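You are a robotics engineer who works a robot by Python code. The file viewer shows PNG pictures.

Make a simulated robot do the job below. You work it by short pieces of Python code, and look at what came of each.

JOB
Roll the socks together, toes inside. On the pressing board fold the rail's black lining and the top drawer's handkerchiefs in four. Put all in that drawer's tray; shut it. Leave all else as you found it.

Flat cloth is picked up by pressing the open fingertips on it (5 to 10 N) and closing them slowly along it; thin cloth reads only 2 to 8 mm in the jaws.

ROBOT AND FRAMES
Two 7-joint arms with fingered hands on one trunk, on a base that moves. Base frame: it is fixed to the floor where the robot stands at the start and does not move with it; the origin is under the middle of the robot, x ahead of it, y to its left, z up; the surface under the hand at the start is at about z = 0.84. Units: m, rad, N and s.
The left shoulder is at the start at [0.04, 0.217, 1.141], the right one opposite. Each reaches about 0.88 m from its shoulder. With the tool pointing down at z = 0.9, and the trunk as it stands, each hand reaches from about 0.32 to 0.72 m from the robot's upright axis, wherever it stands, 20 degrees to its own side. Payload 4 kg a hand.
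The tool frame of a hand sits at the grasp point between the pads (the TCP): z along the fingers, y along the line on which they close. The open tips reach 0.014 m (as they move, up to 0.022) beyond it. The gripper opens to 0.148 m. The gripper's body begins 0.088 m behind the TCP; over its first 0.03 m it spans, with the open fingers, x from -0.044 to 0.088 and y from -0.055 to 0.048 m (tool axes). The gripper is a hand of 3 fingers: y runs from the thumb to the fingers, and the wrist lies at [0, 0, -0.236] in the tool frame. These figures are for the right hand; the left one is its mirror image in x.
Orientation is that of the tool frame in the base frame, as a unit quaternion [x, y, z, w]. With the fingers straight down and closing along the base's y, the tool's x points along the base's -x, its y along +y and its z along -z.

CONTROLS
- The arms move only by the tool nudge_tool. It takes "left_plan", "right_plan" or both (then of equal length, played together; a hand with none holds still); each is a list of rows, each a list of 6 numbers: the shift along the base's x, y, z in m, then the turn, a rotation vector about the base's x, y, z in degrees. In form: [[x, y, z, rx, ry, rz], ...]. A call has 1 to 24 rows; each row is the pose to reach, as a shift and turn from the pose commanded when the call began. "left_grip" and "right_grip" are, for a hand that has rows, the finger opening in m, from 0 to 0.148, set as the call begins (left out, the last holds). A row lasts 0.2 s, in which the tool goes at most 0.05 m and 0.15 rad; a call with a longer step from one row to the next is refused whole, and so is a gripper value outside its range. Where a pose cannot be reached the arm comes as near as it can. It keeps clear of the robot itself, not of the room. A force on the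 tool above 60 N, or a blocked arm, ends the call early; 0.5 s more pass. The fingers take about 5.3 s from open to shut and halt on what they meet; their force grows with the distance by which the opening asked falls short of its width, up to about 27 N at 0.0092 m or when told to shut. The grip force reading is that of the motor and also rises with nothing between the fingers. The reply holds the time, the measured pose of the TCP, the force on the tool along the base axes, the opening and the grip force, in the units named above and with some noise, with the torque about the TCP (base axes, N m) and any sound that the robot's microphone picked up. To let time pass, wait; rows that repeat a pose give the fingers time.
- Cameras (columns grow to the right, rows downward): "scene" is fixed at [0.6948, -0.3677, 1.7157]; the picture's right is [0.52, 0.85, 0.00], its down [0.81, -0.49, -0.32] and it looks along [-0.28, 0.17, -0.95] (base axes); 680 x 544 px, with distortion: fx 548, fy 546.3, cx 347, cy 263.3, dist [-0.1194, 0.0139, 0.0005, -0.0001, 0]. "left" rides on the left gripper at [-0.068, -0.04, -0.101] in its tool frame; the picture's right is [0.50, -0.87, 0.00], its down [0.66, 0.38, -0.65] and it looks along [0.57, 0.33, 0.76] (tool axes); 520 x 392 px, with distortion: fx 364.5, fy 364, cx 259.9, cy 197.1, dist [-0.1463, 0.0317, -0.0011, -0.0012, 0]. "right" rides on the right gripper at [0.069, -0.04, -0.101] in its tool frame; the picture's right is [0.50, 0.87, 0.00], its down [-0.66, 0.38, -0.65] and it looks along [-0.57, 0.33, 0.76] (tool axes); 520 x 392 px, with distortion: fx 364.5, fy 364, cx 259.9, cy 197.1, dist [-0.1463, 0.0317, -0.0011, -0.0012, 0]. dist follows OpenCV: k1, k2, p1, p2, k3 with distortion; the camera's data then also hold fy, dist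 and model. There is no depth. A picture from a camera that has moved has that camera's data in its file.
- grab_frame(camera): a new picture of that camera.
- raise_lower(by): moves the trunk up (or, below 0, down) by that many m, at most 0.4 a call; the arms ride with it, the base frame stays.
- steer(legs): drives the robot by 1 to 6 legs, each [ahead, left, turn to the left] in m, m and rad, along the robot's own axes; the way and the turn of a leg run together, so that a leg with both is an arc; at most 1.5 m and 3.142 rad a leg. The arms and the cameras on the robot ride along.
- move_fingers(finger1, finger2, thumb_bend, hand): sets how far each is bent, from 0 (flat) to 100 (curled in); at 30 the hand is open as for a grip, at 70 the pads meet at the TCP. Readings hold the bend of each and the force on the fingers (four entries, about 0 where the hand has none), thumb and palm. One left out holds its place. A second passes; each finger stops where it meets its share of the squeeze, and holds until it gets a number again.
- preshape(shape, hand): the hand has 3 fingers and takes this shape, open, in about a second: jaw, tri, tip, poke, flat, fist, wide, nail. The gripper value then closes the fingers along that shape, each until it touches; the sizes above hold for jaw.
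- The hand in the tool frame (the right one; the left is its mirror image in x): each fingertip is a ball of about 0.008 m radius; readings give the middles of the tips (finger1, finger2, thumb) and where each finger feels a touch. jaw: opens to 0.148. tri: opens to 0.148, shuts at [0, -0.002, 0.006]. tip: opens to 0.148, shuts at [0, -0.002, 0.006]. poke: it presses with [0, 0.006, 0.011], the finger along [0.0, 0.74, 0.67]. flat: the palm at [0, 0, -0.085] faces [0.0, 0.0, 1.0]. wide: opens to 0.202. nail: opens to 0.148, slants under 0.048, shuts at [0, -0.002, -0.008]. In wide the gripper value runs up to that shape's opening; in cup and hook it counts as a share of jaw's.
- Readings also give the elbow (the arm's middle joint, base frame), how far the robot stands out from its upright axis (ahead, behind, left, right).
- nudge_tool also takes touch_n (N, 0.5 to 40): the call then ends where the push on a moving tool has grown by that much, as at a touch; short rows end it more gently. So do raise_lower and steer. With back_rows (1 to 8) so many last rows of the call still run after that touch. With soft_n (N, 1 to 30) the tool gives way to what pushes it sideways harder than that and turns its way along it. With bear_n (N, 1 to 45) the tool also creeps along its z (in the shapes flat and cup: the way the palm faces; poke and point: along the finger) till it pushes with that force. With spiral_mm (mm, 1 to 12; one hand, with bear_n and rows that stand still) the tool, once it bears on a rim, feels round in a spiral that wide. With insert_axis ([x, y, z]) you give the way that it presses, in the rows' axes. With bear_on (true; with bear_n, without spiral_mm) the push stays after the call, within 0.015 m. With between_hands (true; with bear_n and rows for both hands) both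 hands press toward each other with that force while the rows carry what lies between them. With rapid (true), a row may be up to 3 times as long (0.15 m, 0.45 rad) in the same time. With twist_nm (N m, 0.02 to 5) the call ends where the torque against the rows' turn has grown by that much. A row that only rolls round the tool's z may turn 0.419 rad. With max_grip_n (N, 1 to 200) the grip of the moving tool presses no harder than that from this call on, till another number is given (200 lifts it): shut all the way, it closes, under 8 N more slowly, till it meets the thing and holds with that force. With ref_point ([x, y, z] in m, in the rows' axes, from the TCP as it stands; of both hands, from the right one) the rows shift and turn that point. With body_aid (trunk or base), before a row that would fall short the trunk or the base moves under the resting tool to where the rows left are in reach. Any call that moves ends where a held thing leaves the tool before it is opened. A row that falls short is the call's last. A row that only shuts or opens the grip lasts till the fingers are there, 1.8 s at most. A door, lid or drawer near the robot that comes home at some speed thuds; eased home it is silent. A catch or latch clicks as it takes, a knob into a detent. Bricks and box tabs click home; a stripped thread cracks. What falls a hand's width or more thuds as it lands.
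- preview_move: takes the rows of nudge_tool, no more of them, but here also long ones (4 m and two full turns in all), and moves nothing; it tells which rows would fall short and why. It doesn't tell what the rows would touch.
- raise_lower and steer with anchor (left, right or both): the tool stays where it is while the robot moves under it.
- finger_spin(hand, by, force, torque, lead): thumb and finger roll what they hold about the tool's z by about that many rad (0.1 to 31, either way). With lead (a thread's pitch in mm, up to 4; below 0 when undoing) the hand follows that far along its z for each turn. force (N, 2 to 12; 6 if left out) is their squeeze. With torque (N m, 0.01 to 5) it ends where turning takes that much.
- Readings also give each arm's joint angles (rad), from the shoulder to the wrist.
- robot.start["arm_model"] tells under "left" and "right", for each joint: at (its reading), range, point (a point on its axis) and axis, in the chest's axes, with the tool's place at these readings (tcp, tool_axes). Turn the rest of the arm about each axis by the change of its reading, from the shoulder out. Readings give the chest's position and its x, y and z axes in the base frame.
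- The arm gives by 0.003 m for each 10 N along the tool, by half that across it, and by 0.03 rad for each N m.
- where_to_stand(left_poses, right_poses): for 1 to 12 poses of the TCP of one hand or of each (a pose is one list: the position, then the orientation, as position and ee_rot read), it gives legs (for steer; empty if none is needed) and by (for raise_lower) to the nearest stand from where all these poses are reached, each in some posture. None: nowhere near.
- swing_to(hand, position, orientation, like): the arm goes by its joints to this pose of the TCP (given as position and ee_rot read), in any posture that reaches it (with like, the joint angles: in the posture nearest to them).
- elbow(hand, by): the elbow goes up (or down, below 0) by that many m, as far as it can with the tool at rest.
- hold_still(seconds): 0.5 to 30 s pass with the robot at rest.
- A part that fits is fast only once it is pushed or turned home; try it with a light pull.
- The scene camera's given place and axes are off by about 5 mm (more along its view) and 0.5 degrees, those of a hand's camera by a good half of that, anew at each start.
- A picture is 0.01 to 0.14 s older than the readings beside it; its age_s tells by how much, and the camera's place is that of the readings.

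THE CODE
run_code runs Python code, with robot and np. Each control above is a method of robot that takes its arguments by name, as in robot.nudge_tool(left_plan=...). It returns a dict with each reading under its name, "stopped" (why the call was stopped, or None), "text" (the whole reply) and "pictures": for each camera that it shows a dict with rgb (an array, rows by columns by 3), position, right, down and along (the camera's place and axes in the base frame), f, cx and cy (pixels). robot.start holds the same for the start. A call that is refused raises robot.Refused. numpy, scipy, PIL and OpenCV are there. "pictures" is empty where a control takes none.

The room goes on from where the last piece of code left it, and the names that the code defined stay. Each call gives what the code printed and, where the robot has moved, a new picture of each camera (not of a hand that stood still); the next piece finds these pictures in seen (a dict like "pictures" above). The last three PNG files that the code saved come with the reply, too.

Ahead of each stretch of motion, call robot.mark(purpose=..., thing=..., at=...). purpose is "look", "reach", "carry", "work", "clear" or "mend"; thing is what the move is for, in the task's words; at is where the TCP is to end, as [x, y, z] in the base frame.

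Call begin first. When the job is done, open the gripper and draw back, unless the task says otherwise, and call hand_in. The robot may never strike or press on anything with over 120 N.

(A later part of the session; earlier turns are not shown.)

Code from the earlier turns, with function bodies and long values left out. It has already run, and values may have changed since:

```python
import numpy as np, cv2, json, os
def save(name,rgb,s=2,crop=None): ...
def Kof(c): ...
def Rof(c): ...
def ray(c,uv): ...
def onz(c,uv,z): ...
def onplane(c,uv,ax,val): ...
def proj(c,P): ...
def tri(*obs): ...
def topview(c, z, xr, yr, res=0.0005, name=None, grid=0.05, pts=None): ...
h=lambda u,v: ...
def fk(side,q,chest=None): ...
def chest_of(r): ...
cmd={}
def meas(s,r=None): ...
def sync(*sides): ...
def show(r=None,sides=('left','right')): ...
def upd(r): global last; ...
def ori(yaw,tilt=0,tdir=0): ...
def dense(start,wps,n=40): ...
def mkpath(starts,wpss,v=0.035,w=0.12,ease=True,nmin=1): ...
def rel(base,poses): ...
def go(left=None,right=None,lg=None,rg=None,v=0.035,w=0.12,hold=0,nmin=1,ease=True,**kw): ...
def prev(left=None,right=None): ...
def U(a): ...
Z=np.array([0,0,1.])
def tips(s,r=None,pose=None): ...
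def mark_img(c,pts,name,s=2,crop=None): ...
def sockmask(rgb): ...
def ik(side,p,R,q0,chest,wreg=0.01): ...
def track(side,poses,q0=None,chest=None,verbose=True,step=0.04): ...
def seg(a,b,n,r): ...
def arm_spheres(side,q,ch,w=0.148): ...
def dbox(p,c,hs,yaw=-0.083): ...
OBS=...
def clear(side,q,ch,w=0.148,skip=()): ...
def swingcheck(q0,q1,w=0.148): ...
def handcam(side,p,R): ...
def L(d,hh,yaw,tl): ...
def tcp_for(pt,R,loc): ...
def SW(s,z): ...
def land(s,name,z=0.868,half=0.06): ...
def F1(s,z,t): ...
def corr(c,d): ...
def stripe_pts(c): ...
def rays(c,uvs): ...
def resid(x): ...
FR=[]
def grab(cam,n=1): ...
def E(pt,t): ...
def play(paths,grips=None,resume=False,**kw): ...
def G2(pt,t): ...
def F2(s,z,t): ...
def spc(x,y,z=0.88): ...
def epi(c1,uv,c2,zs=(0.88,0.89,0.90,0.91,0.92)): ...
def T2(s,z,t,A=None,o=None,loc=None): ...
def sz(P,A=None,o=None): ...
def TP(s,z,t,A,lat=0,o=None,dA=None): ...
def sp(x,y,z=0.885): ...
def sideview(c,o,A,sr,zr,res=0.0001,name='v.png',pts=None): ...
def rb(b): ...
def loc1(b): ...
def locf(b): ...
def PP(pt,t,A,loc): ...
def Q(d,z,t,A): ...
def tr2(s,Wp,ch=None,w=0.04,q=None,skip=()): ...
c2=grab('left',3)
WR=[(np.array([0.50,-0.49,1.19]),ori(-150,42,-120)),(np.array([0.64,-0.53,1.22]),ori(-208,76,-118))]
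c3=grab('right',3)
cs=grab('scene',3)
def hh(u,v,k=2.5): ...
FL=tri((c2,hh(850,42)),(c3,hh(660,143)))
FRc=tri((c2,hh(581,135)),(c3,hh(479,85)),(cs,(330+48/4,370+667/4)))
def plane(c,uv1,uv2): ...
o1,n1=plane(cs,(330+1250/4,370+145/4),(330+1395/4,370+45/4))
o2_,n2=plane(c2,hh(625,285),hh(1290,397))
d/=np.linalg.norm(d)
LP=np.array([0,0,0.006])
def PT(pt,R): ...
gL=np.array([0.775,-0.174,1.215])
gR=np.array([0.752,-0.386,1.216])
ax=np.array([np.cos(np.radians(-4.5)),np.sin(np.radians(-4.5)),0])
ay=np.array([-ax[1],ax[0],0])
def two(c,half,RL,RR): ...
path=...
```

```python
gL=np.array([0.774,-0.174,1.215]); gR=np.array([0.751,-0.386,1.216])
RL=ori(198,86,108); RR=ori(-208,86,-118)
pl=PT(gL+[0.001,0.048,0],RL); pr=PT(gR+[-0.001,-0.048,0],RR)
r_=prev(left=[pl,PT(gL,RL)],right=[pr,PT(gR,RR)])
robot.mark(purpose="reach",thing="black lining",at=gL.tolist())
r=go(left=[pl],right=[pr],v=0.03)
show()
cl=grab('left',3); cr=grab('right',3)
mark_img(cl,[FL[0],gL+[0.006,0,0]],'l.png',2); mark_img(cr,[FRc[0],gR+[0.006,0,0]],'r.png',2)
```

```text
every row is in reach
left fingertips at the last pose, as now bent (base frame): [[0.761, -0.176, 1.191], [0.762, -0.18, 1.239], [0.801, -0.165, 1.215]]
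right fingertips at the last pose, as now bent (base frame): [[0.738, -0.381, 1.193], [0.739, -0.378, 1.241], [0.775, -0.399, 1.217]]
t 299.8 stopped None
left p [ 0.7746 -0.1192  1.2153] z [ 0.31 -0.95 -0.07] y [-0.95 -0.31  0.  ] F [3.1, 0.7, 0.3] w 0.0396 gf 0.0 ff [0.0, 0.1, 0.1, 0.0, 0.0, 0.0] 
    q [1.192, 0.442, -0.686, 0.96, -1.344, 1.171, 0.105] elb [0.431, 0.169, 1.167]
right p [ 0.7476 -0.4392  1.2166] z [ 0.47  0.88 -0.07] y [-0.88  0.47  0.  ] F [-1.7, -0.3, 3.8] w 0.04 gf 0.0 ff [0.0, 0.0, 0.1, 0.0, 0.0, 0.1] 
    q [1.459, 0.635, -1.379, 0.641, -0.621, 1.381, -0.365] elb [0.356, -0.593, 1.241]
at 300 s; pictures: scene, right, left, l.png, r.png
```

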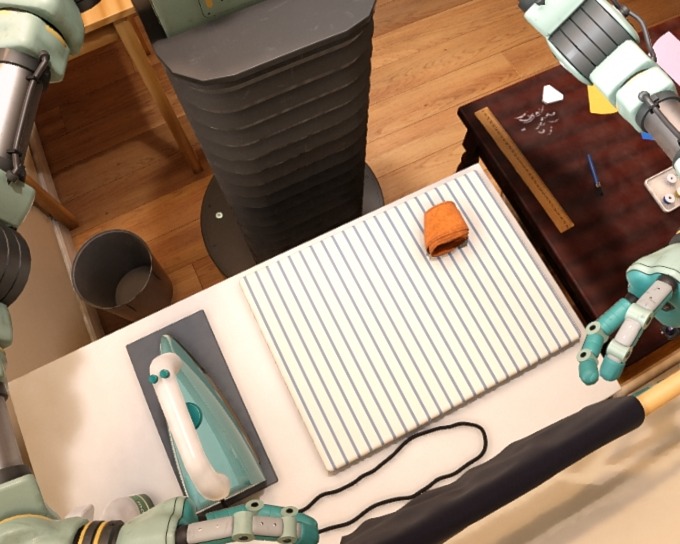

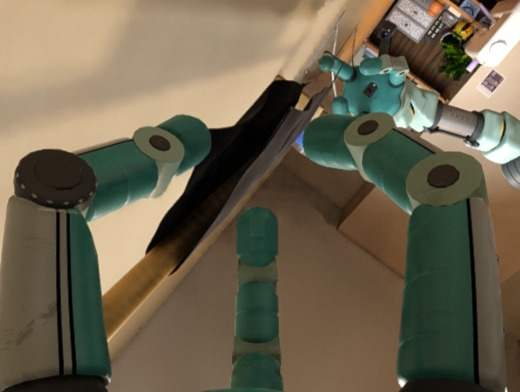

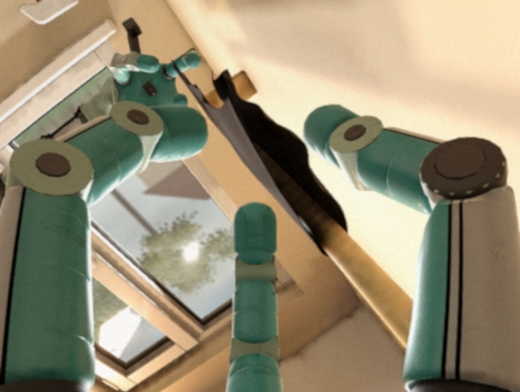

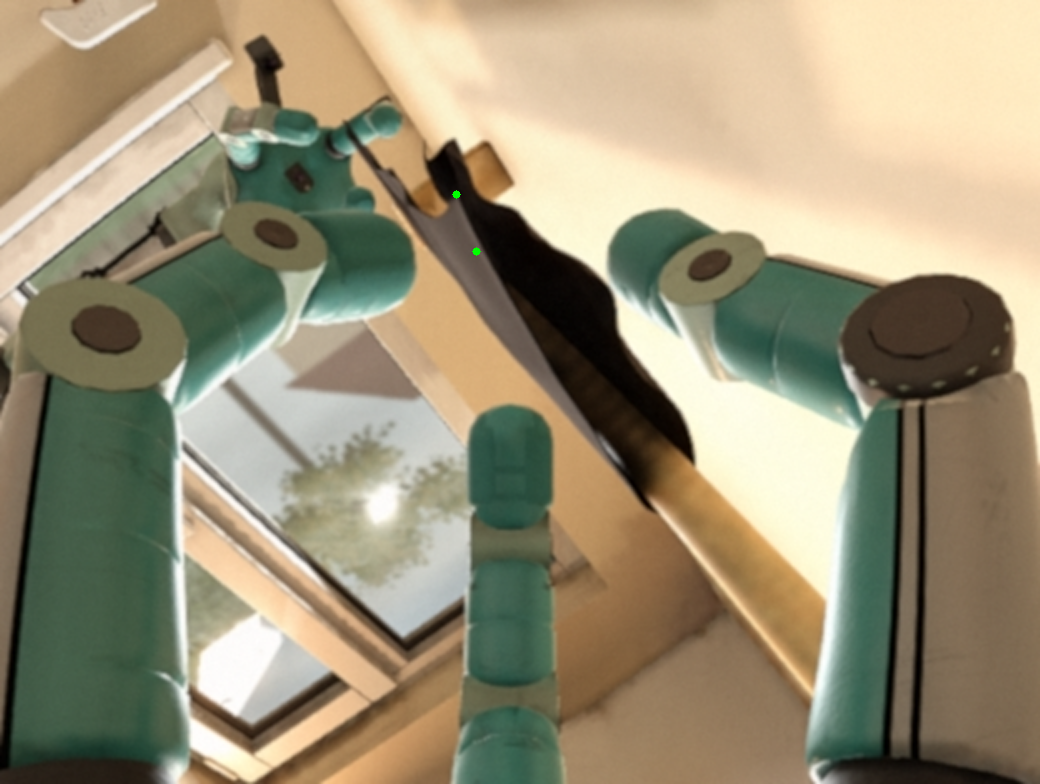

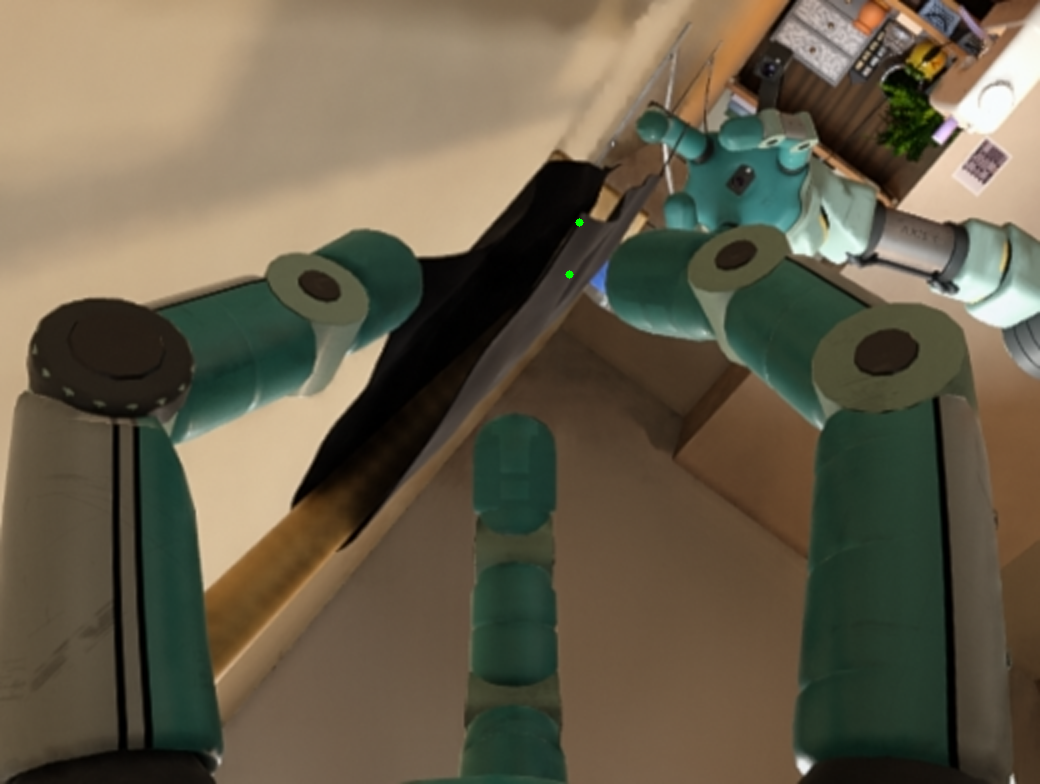

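```python
r=go(left=[PT(gL,RL)],right=[PT(gR,RR)],v=0.02,lg=0.034,rg=0.034,resume=True)
r=go(left=[cmd['left']],right=[cmd['right']],lg=0.0,rg=0.0,resume=True)
show()
cl=grab('left',3); cr=grab('right',3)
save('l.png',(255*(cl['rgb']/255.)**0.7).astype(np.uint8),3,(100,30,420,300)); save('r.png',(255*(cr['rgb']/255.)**0.7).astype(np.uint8),3,(100,30,420,300))
```

```text
t 304.2 stopped None
left p [ 0.7729 -0.1677  1.2156] z [ 0.31 -0.95 -0.07] y [-0.95 -0.31 -0.  ] F [2.7, 0.9, 0.6] w 0.0 gf 14.1 ff [0.0, 0.0, 0.0, 0.0, 0.0, 0.0] 
    q [1.194, 0.374, -0.71, 0.99, -1.372, 1.075, 0.185] elb [0.438, 0.144, 1.164]
right p [ 0.7476 -0.3903  1.2169] z [ 0.47  0.88 -0.07] y [-0.88  0.47  0.  ] F [-2.0, -0.8, 4.2] w 0.0 gf 14.3 ff [0.0, 0.0, 0.0, 0.0, 0.0, 0.0] 
    q [1.433, 0.654, -1.353, 0.862, -0.583, 1.143, -0.234] elb [0.351, -0.598, 1.235]
at 305 s; pictures: scene, right, left, l.png, r.png
```

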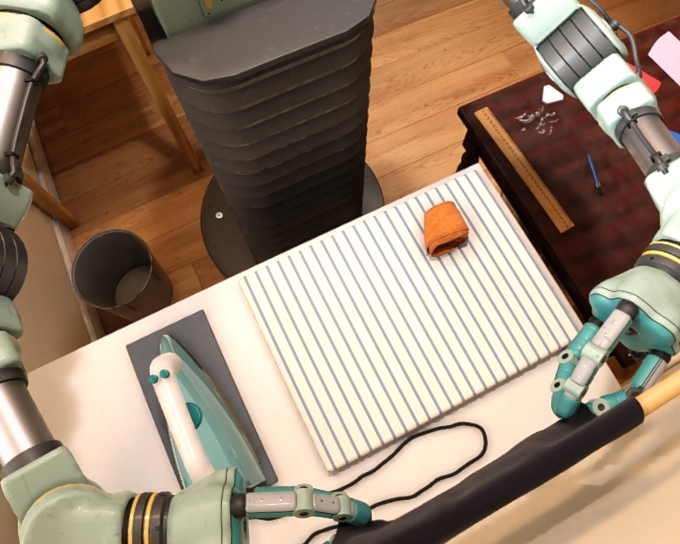

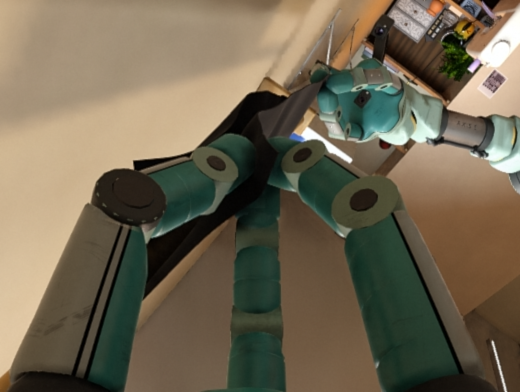

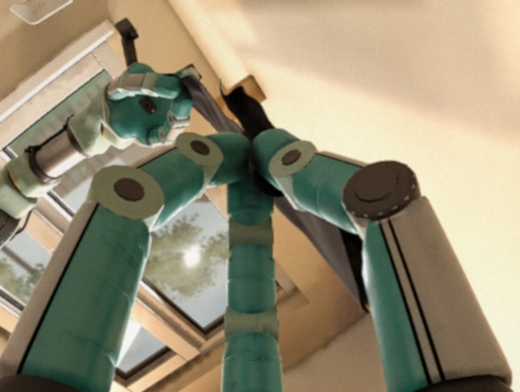

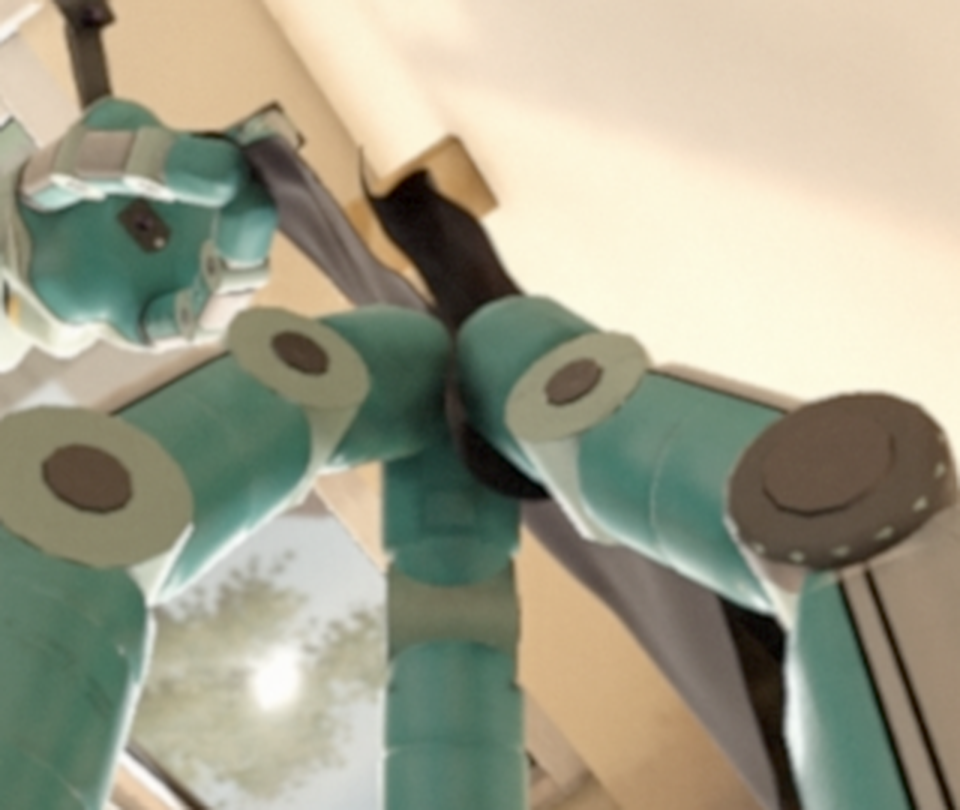

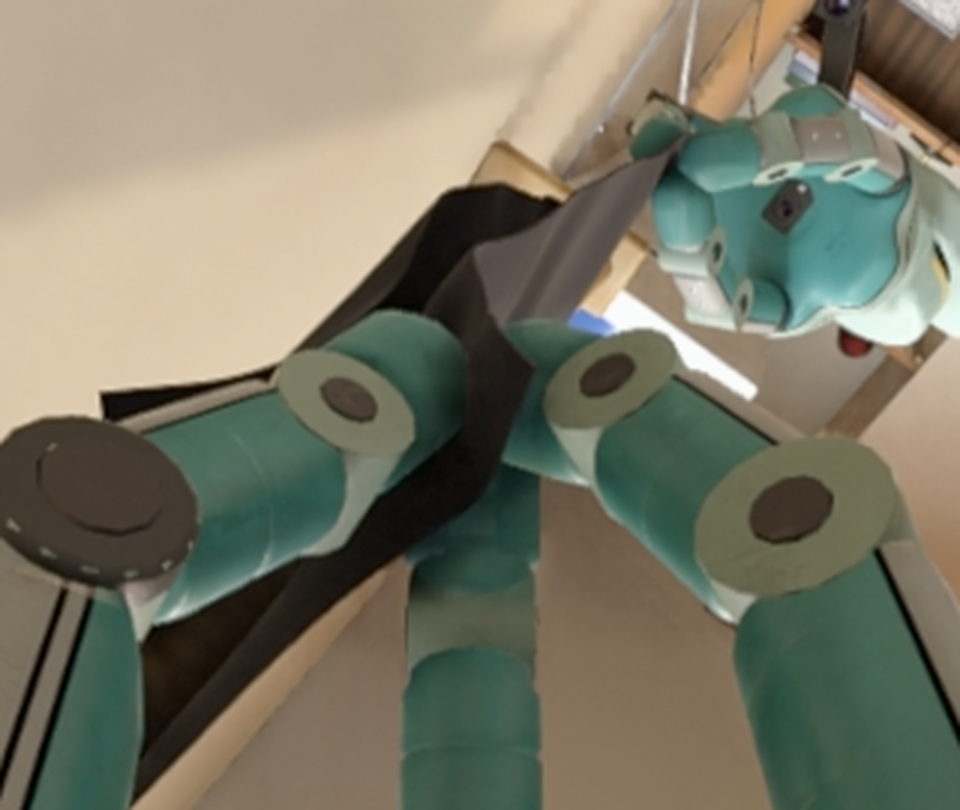

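```python
P1=two([0.71,-0.276,1.232],0.106,ori(232,80,110),ori(-242,80,-120))
P2=two([0.63,-0.268,1.31],0.106,ori(262,62,112),ori(-272,62,-122))
P3=two([0.53,-0.258,1.335],0.106,ori(262,45,106),ori(-272,45,-116))
P4=two([0.44,-0.25,1.13],0.106,ori(262,32,100),ori(-272,32,-110))
P5=two([0.555,-0.258,0.975],0.106,ori(260,25,100),ori(-270,25,-110))
P6=two([0.445,-0.25,0.885],0.106,ori(260,18,90),ori(-270,18,-100))
PS=[P1,P2,P3,P4,P5,P6]
r_=prev(left=[p[0] for p in PS],right=[p[1] for p in PS])
robot.mark(purpose="carry",thing="black lining",at=[0.44,-0.25,1.13])
r=go(left=[P1[0],P2[0]],right=[P1[1],P2[1]],v=0.025,w=0.13)
show()
cl=grab('left',2); cr=grab('right',2); cs=grab('scene',2)
save('l.png',(255*(cl['rgb']/255.)**0.7).astype(np.uint8),2); save('r.png',(255*(cr['rgb']/255.)**0.7).astype(np.uint8),2); save('s.png',(255*(cs['rgb']/255.)**0.7).astype(np.uint8),2)
```

```text
every row is in reach
left fingertips at the last pose, as now bent (base frame): [[0.447, -0.149, 0.885], [0.459, -0.151, 0.885], [0.455, -0.138, 0.881]]
right fingertips at the last pose, as now bent (base frame): [[0.43, -0.351, 0.885], [0.442, -0.351, 0.885], [0.437, -0.364, 0.881]]
t 308.3 stopped None
left p [ 0.6369 -0.1569  1.3124] z [ 0.33 -0.82 -0.47] y [-0.32 -0.57  0.76] F [2.0, 0.8, 0.4] w 0.0 gf 14.0 ff [0.0, 0.1, 0.0, 0.0, 0.1, 0.0] 
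    q [1.552, 0.663, -1.019, 1.672, -1.77, 1.21, 2.19] elb [0.418, 0.236, 1.283]
right p [ 0.6188 -0.3779  1.314 ] z [ 0.47  0.75 -0.47] y [-0.2   0.61  0.77] F [-0.1, -0.2, 3.2] w 0.0 gf 13.9 ff [0.0, 0.1, 0.1, 0.0, 0.1, 0.1] 
    q [2.232, 0.899, -2.098, 1.581, -0.66, 0.822, 1.543] elb [0.245, -0.66, 1.413]
at 311 s; pictures: scene, right, left, l.png, r.png, s.png
```

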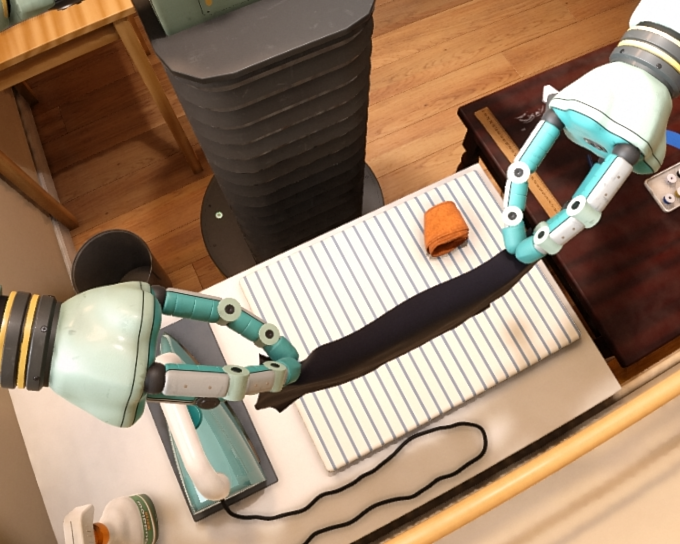

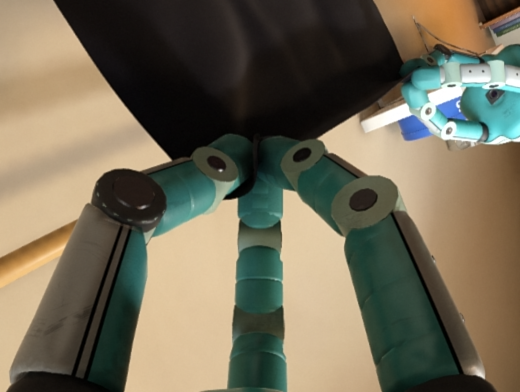

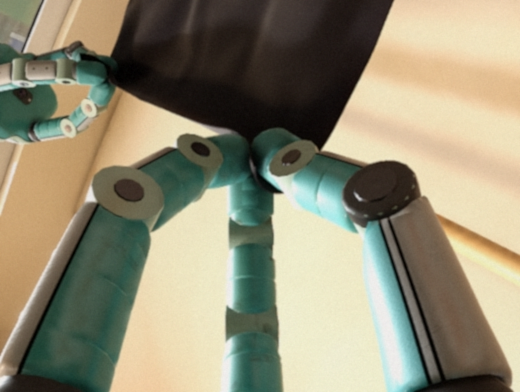

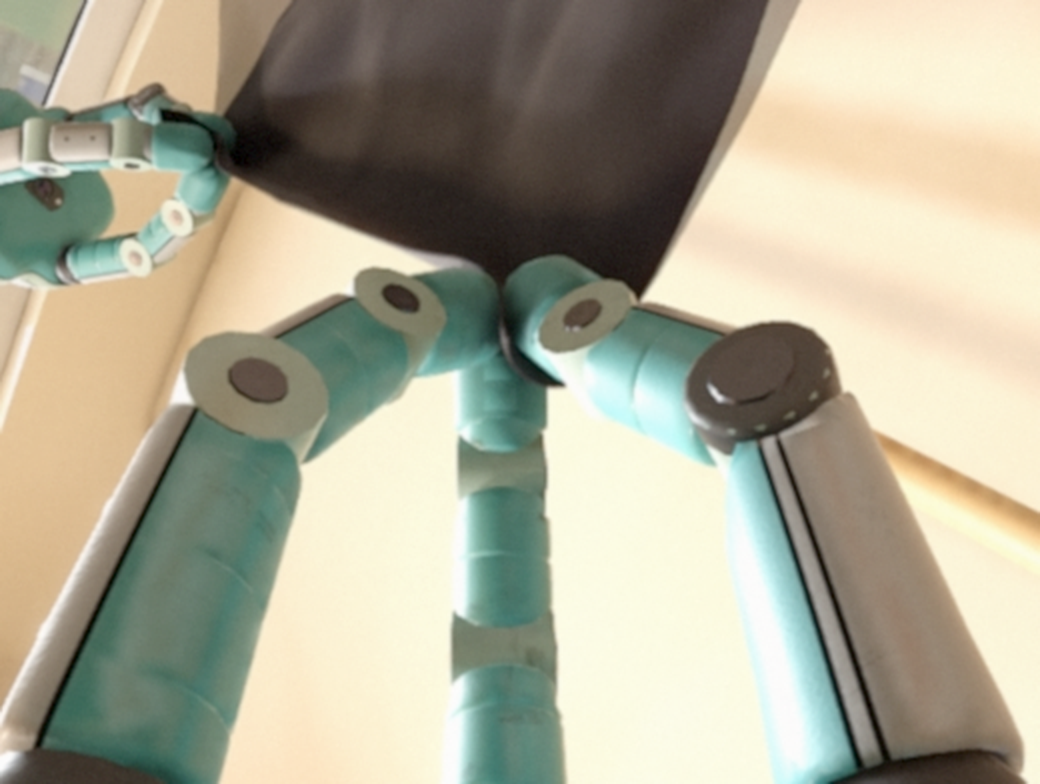

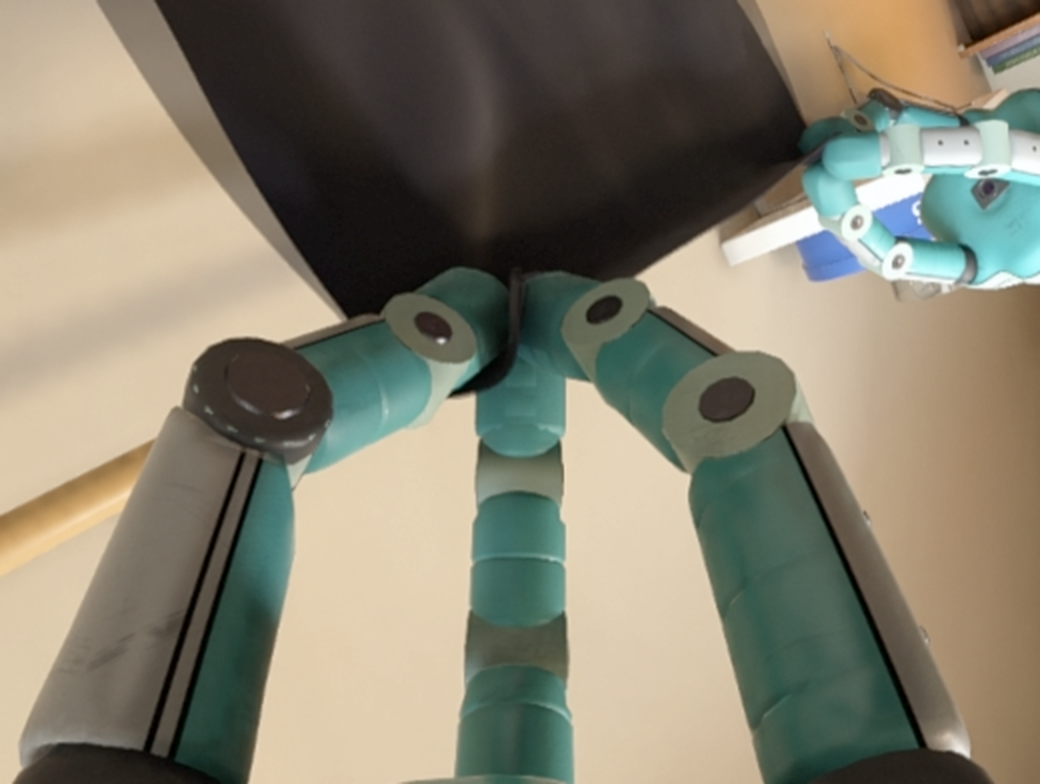

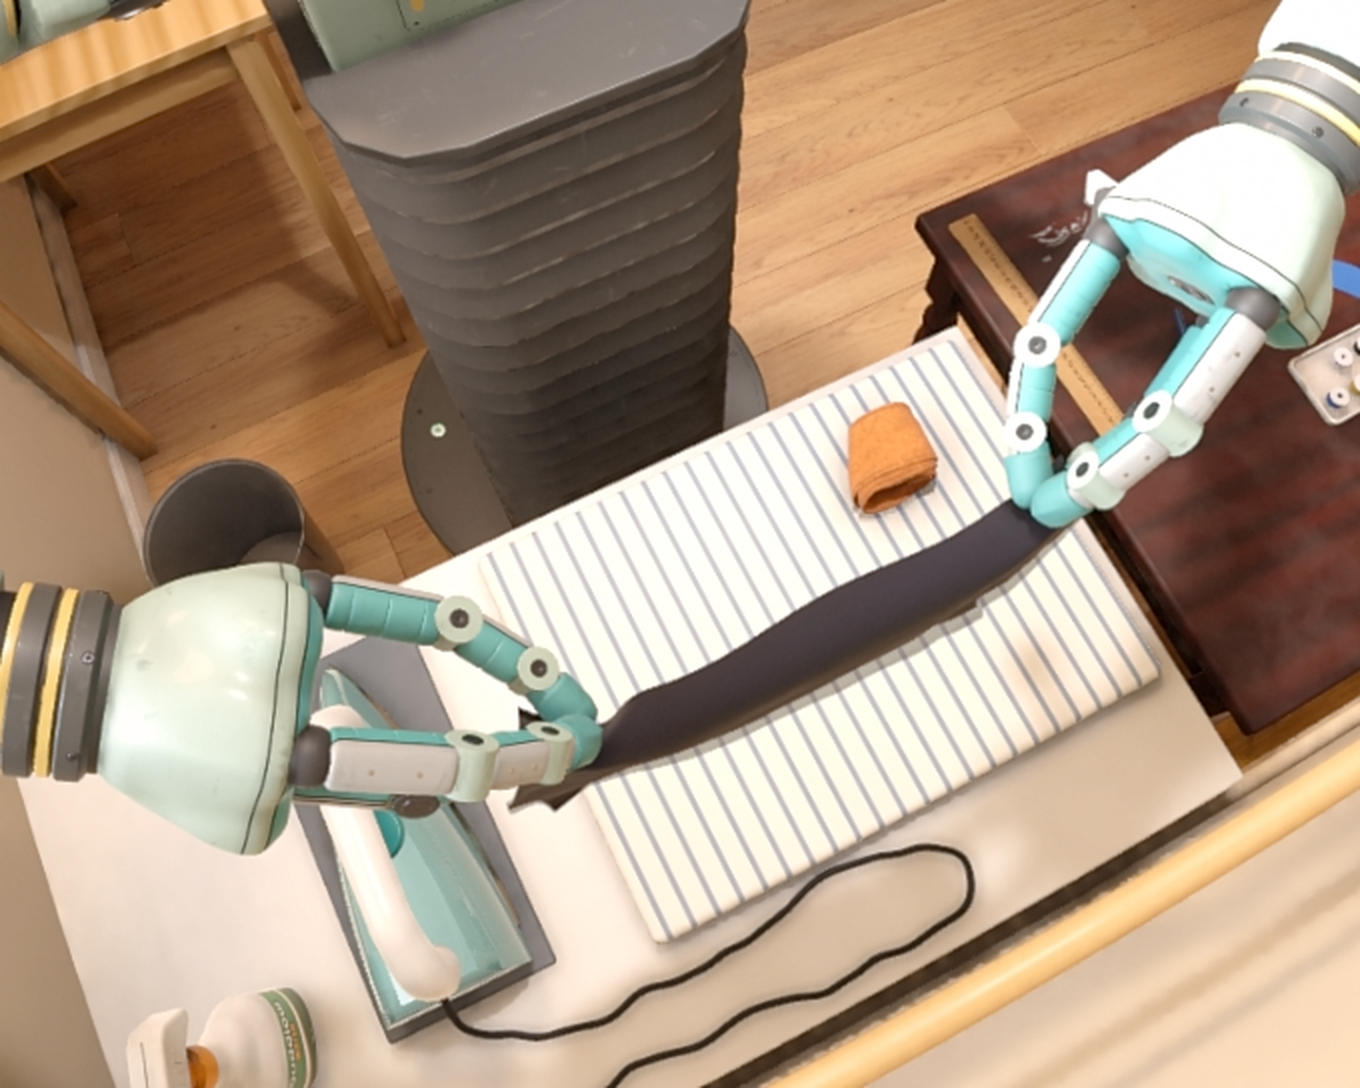

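```python
P3=two([0.51,-0.257,1.25],0.106,ori(262,48,102),ori(-272,48,-112))
P4=two([0.415,-0.248,1.135],0.106,ori(262,38,90),ori(-272,38,-100))
r_=prev(left=[P3[0],P4[0]],right=[P3[1],P4[1]])
tr2('left',[P3[0],P4[0]],skip=('lining',)); tr2('right',[P3[1],P4[1]],skip=('lining',))
r=go(left=[P3[0],P4[0]],right=[P3[1],P4[1]],v=0.025,w=0.13)
show()
```

```text
every row is in reach
left fingertips at the last pose, as now bent (base frame): [[0.418, -0.147, 1.138], [0.429, -0.148, 1.138], [0.425, -0.138, 1.129]]
right fingertips at the last pose, as now bent (base frame): [[0.401, -0.35, 1.135], [0.412, -0.349, 1.138], [0.407, -0.359, 1.129]]
[ 0.52 -0.15  1.25] err 0.000 0.0 q [ 1.58  0.75 -1.09  1.99 -1.76  1.39  2.41] elb [0.4  0.26 1.29] wr [0.48 0.02 1.41]
       [('rail', 0.21), ('back', 0.276), ('socks', 0.323)]
[ 0.42 -0.14  1.14] err 0.000 0.0 q [ 1.44  0.79 -1.2   2.28 -1.86  1.4   2.61] elb [0.39 0.27 1.25] wr [0.42 0.01 1.33]
       [('socks', 0.211), ('board', 0.247), ('top', 0.266)]
[ 0.5  -0.37  1.25] err 0.000 0.0 q [ 2.44  0.98 -2.31  1.92 -0.82  0.91  1.76] elb [ 0.2  -0.68  1.43] wr [ 0.43 -0.53  1.41]
       [('wall', 0.147), ('rail', 0.209), ('handle', 0.252)]
[ 0.41 -0.36  1.14] err 0.000 0.0 q [ 2.46  1.   -2.53  2.24 -0.99  0.76  1.97] elb [ 0.19 -0.68  1.42] wr [ 0.38 -0.5   1.33]
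       [('wall', 0.14), ('handle', 0.169), ('iron', 0.208)]
t 317.5 stopped None
left p [ 0.4236 -0.1382  1.1393] z [-0.   -0.61 -0.79] y [-0.14 -0.78  0.61] F [0.1, 0.1, 1.8] w 0.0 gf 13.9 ff [0.0, 0.1, 0.1, 0.0, 0.0, 0.1] 
    q [1.445, 0.792, -1.183, 2.292, -1.85, 1.408, 2.611] elb [0.393, 0.274, 1.247]
right p [ 0.4055 -0.3566  1.1411] z [ 0.11  0.61 -0.79] y [-0.    0.79  0.61] F [-1.0, -0.8, 2.1] w 0.0 gf 13.6 ff [0.0, 0.0, 0.1, 0.1, 0.0, 0.0] 
    q [2.227, 1.121, -2.168, 2.25, -1.243, 0.967, 2.126] elb [0.19, -0.705, 1.367]
at 318 s; pictures: scene, right, left
```

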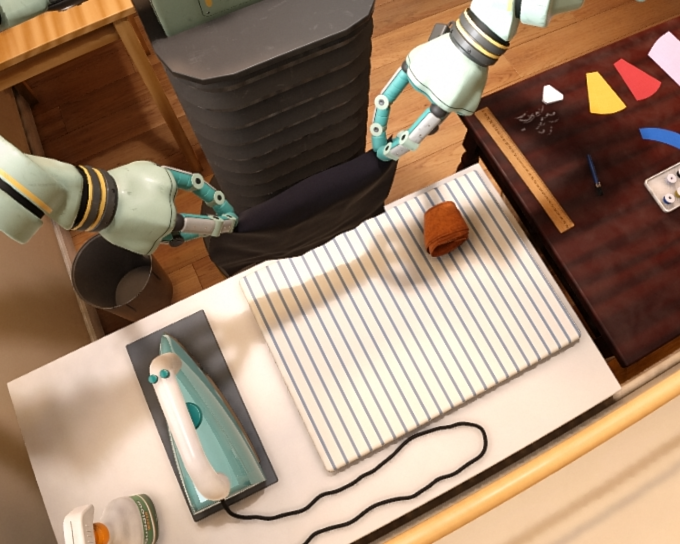

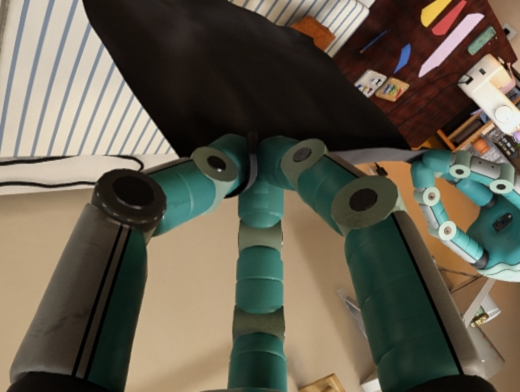

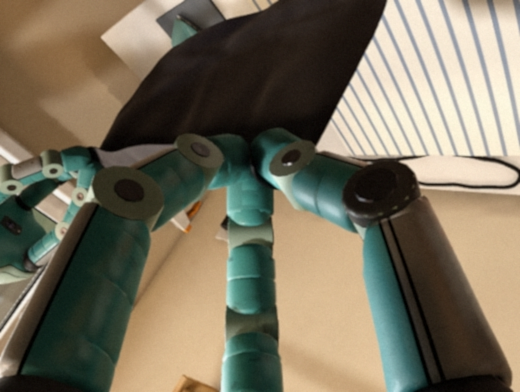

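```python
cl=grab('left',1); cr=grab('right',1); cs=grab('scene',1)
g=lambda im,gm=0.7:(255*(im/255.)**gm).astype(np.uint8)
save('l.png',g(cl['rgb']),2); save('r.png',g(cr['rgb']),2); save('s.png',g(cs['rgb']),4,(150,100,490,370))
```

```text
at 321 s; pictures: l.png, r.png, s.png
```

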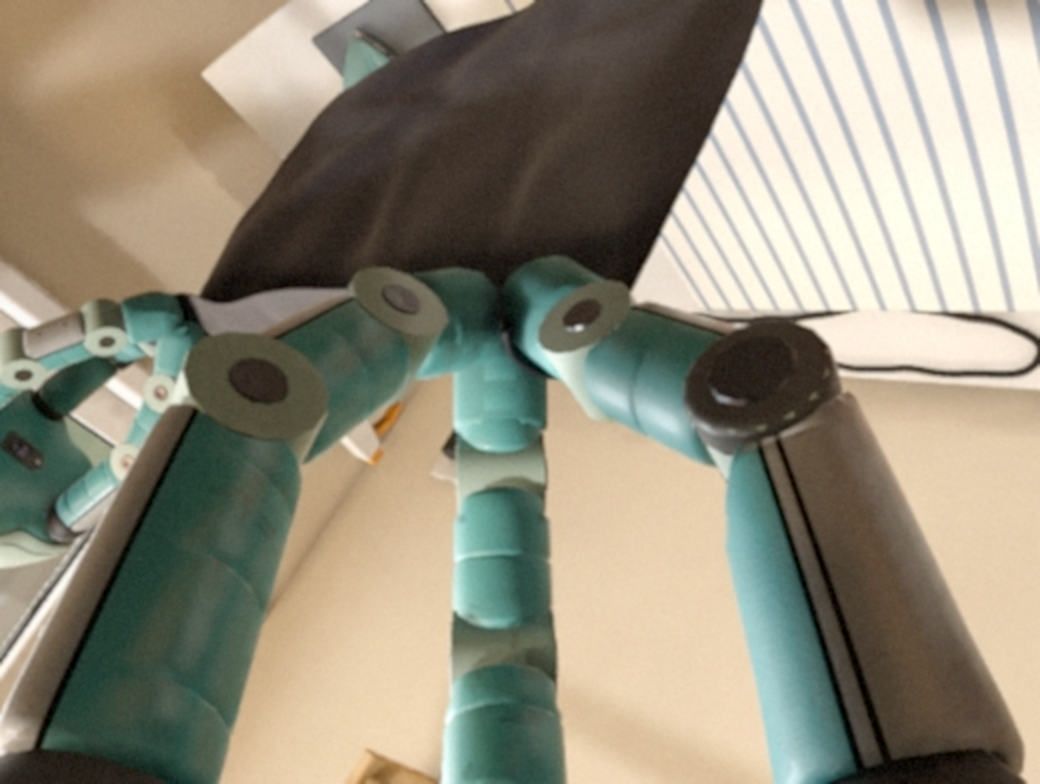

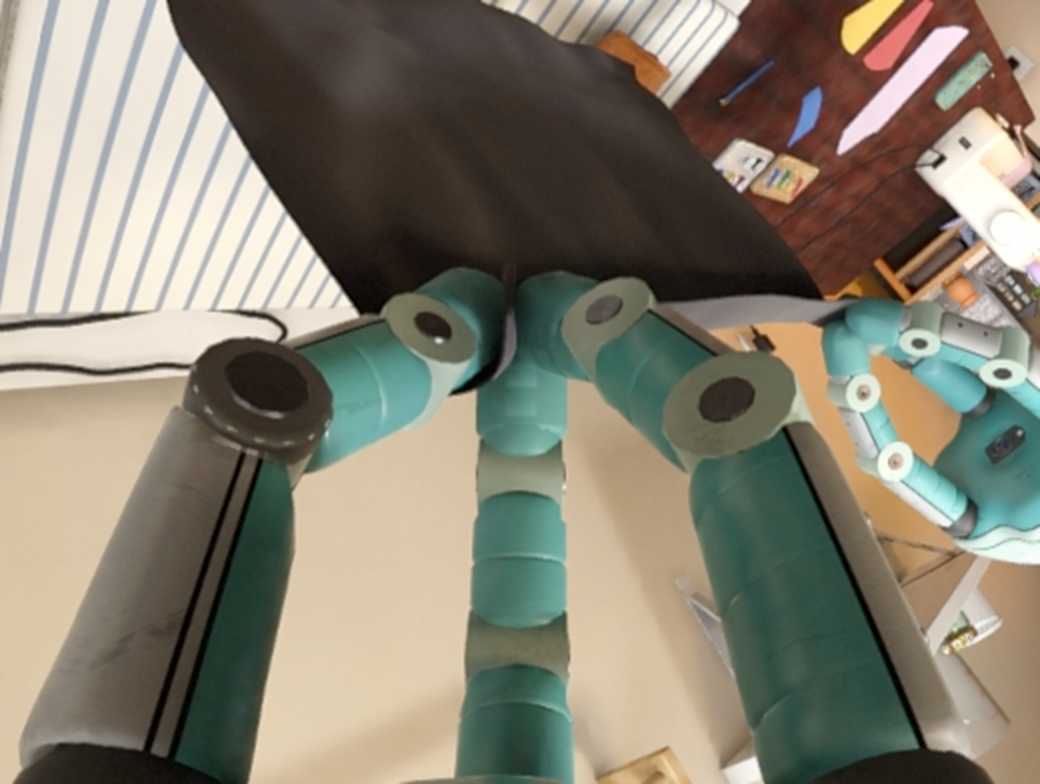

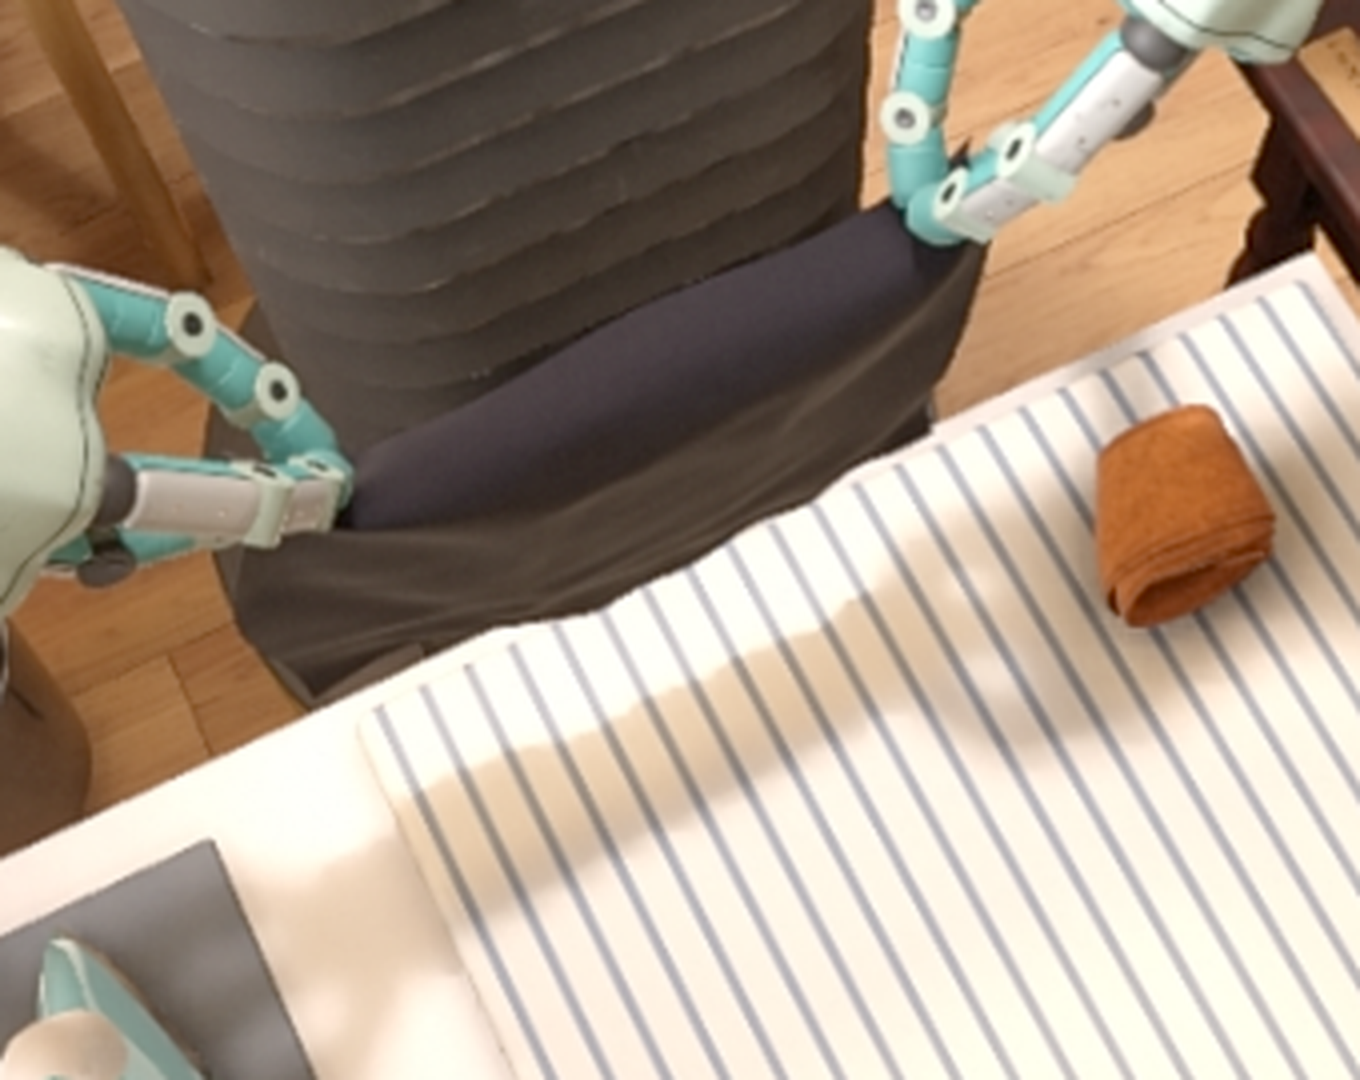

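```python
for nm,uv in (('R corner',(312,697)),('R2',(420,645)),('mid',(600,612)),('mid2',(760,520)),('L corner',(932,432))):
    print(nm,[onz(cs,(150+uv[0]/4,100+uv[1]/4),z).round(3).tolist() for z in (0.89,0.91,0.93,0.95)])
# rail height from the close hand-camera views and the scene camera
cl_pre=[c for n,t,c in FR if n=='left' and 299<t<301][-1]; cr_pre=[c for n,t,c in FR if n=='right' and 299<t<301][-1]
cs_r=[c for n,t,c in FR if n=='scene' and 308<t<312][-1]
o1,n1=plane(cs_r,(810/2,1088/2),(1360/2,752/2)); 
o2_,n2=plane(c2,hh(1180,370),hh(1295,395))
o3_,n3=plane(cl_pre,(675/2,480/2),(820/2,650/2))
for y in (-0.1,-0.25,-0.4):
    print(np.linalg.solve(np.array([n1,n3,[0,1,0]]),np.array([n1@o1,n3@o3_,y])))
# cloth edge on the rail: triangulate
print(tri((cl_pre,(650/2,507/2)),(cs_r if False else [c for n,t,c in FR if n=='scene' and 297<t<298][-1],(330+1215/4,370+105/4))))
```

```text
R corner [[0.373, -0.387, 0.89], [0.381, -0.387, 0.91], [0.388, -0.386, 0.93], [0.396, -0.386, 0.95]]
R2 [[0.376, -0.34, 0.89], [0.384, -0.341, 0.91], [0.391, -0.341, 0.93], [0.399, -0.342, 0.95]]
mid [[0.401, -0.272, 0.89], [0.408, -0.274, 0.91], [0.415, -0.276, 0.93], [0.422, -0.278, 0.95]]
mid2 [[0.4, -0.197, 0.89], [0.407, -0.201, 0.91], [0.414, -0.205, 0.93], [0.421, -0.209, 0.95]]
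L corner [[0.403, -0.116, 0.89], [0.41, -0.122, 0.91], [0.417, -0.128, 0.93], [0.424, -0.134, 0.95]]
[ 0.7925 -0.1     1.2835]
[ 0.7837 -0.25    1.2772]
[ 0.775  -0.4     1.2709]
(array([ 0.7802, -0.158 ,  1.3005]), [0.001, 0.001])
at 321 s; pictures: none, as the robot has not moved
```

```python
c0=np.array([0.415,-0.246,0])
def LY(d,z,t,half=0.106): return two(c0+ax*d+Z*z,half,ori(262,t,90),ori(-272,t,-100))
PS=[LY(0.004,1.075,35),LY(0.022,1.035,33),LY(0.075,0.99,30),LY(0.145,0.937,27)]
r_=prev(left=[p[0] for p in PS],right=[p[1] for p in PS])
tr2('right',[p[1] for p in PS],skip=('lining',))
robot.mark(purpose="work",thing="black lining",at=PS[-1][0][0].round(3).tolist())
r=go(left=[p[0] for p in PS],right=[p[1] for p in PS],v=0.02)
show()
cl=grab('left',2); cr=grab('right',2); cs=grab('scene',3)
save('l.png',g(cl['rgb']),2); save('r.png',g(cr['rgb']),2); cs2=dict(cs); cs2['rgb']=g(cs['rgb']); topview(cs2,0.863,(0.36,0.64),(-0.44,-0.04),0.0003,'s.png',grid=0.02)
```

```text
every row is in reach
left fingertips at the last pose, as now bent (base frame): [[0.563, -0.156, 0.939], [0.574, -0.158, 0.938], [0.569, -0.146, 0.932]]
right fingertips at the last pose, as now bent (base frame): [[0.545, -0.359, 0.937], [0.556, -0.358, 0.938], [0.551, -0.37, 0.932]]
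[ 0.41 -0.36  1.08] err 0.000 0.0 q [ 2.1   1.06 -2.25  2.24 -1.37  0.84  2.19] elb [ 0.22 -0.7   1.36] wr [ 0.39 -0.49  1.27]
       [('handle', 0.128), ('wall', 0.13), ('iron', 0.157)]
[ 0.43 -0.36  1.04] err 0.000 0.0 q [ 2.01  0.99 -2.27  2.17 -1.41  0.76  2.2 ] elb [ 0.24 -0.68  1.35] wr [ 0.41 -0.48  1.24]
       [('handle', 0.1), ('iron', 0.121), ('wall', 0.144)]
[ 0.48 -0.36  1.  ] err 0.000 0.0 q [ 1.87  0.87 -2.25  1.95 -1.36  0.75  2.09] elb [ 0.29 -0.66  1.33] wr [ 0.46 -0.48  1.2 ]
       [('handle', 0.08), ('iron', 0.084), ('board', 0.105)]
[ 0.55 -0.37  0.94] err 0.000 0.0 q [ 1.7   0.71 -2.18  1.61 -1.26  0.81  1.88] elb [ 0.34 -0.62  1.29] wr [ 0.53 -0.47  1.15]
       [('handle', 0.046), ('iron', 0.049), ('board', 0.053)]
t 327.6 stopped None
left p [ 0.5678 -0.148   0.9421] z [ 0.   -0.46 -0.89] y [-0.14 -0.88  0.45] F [0.5, -0.4, 0.5] w 0.0 gf 14.1 ff [0.0, 0.0, 0.0, 0.0, 0.1, 0.0] 
    q [1.262, 0.565, -1.461, 1.639, -1.99, 1.297, 2.159] elb [0.421, 0.201, 1.174]
right p [ 0.5495 -0.3651  0.9431] z [ 0.08  0.45 -0.89] y [0.02 0.89 0.45] F [-0.4, -0.2, 1.9] w 0.0 gf 13.9 ff [0.0, 0.0, 0.0, 0.0, 0.0, 0.0] 
    q [1.662, 0.744, -2.096, 1.646, -1.374, 0.866, 1.934] elb [0.33, -0.626, 1.281]
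at 328 s; pictures: scene, right, left, l.png, r.png, s.png
```

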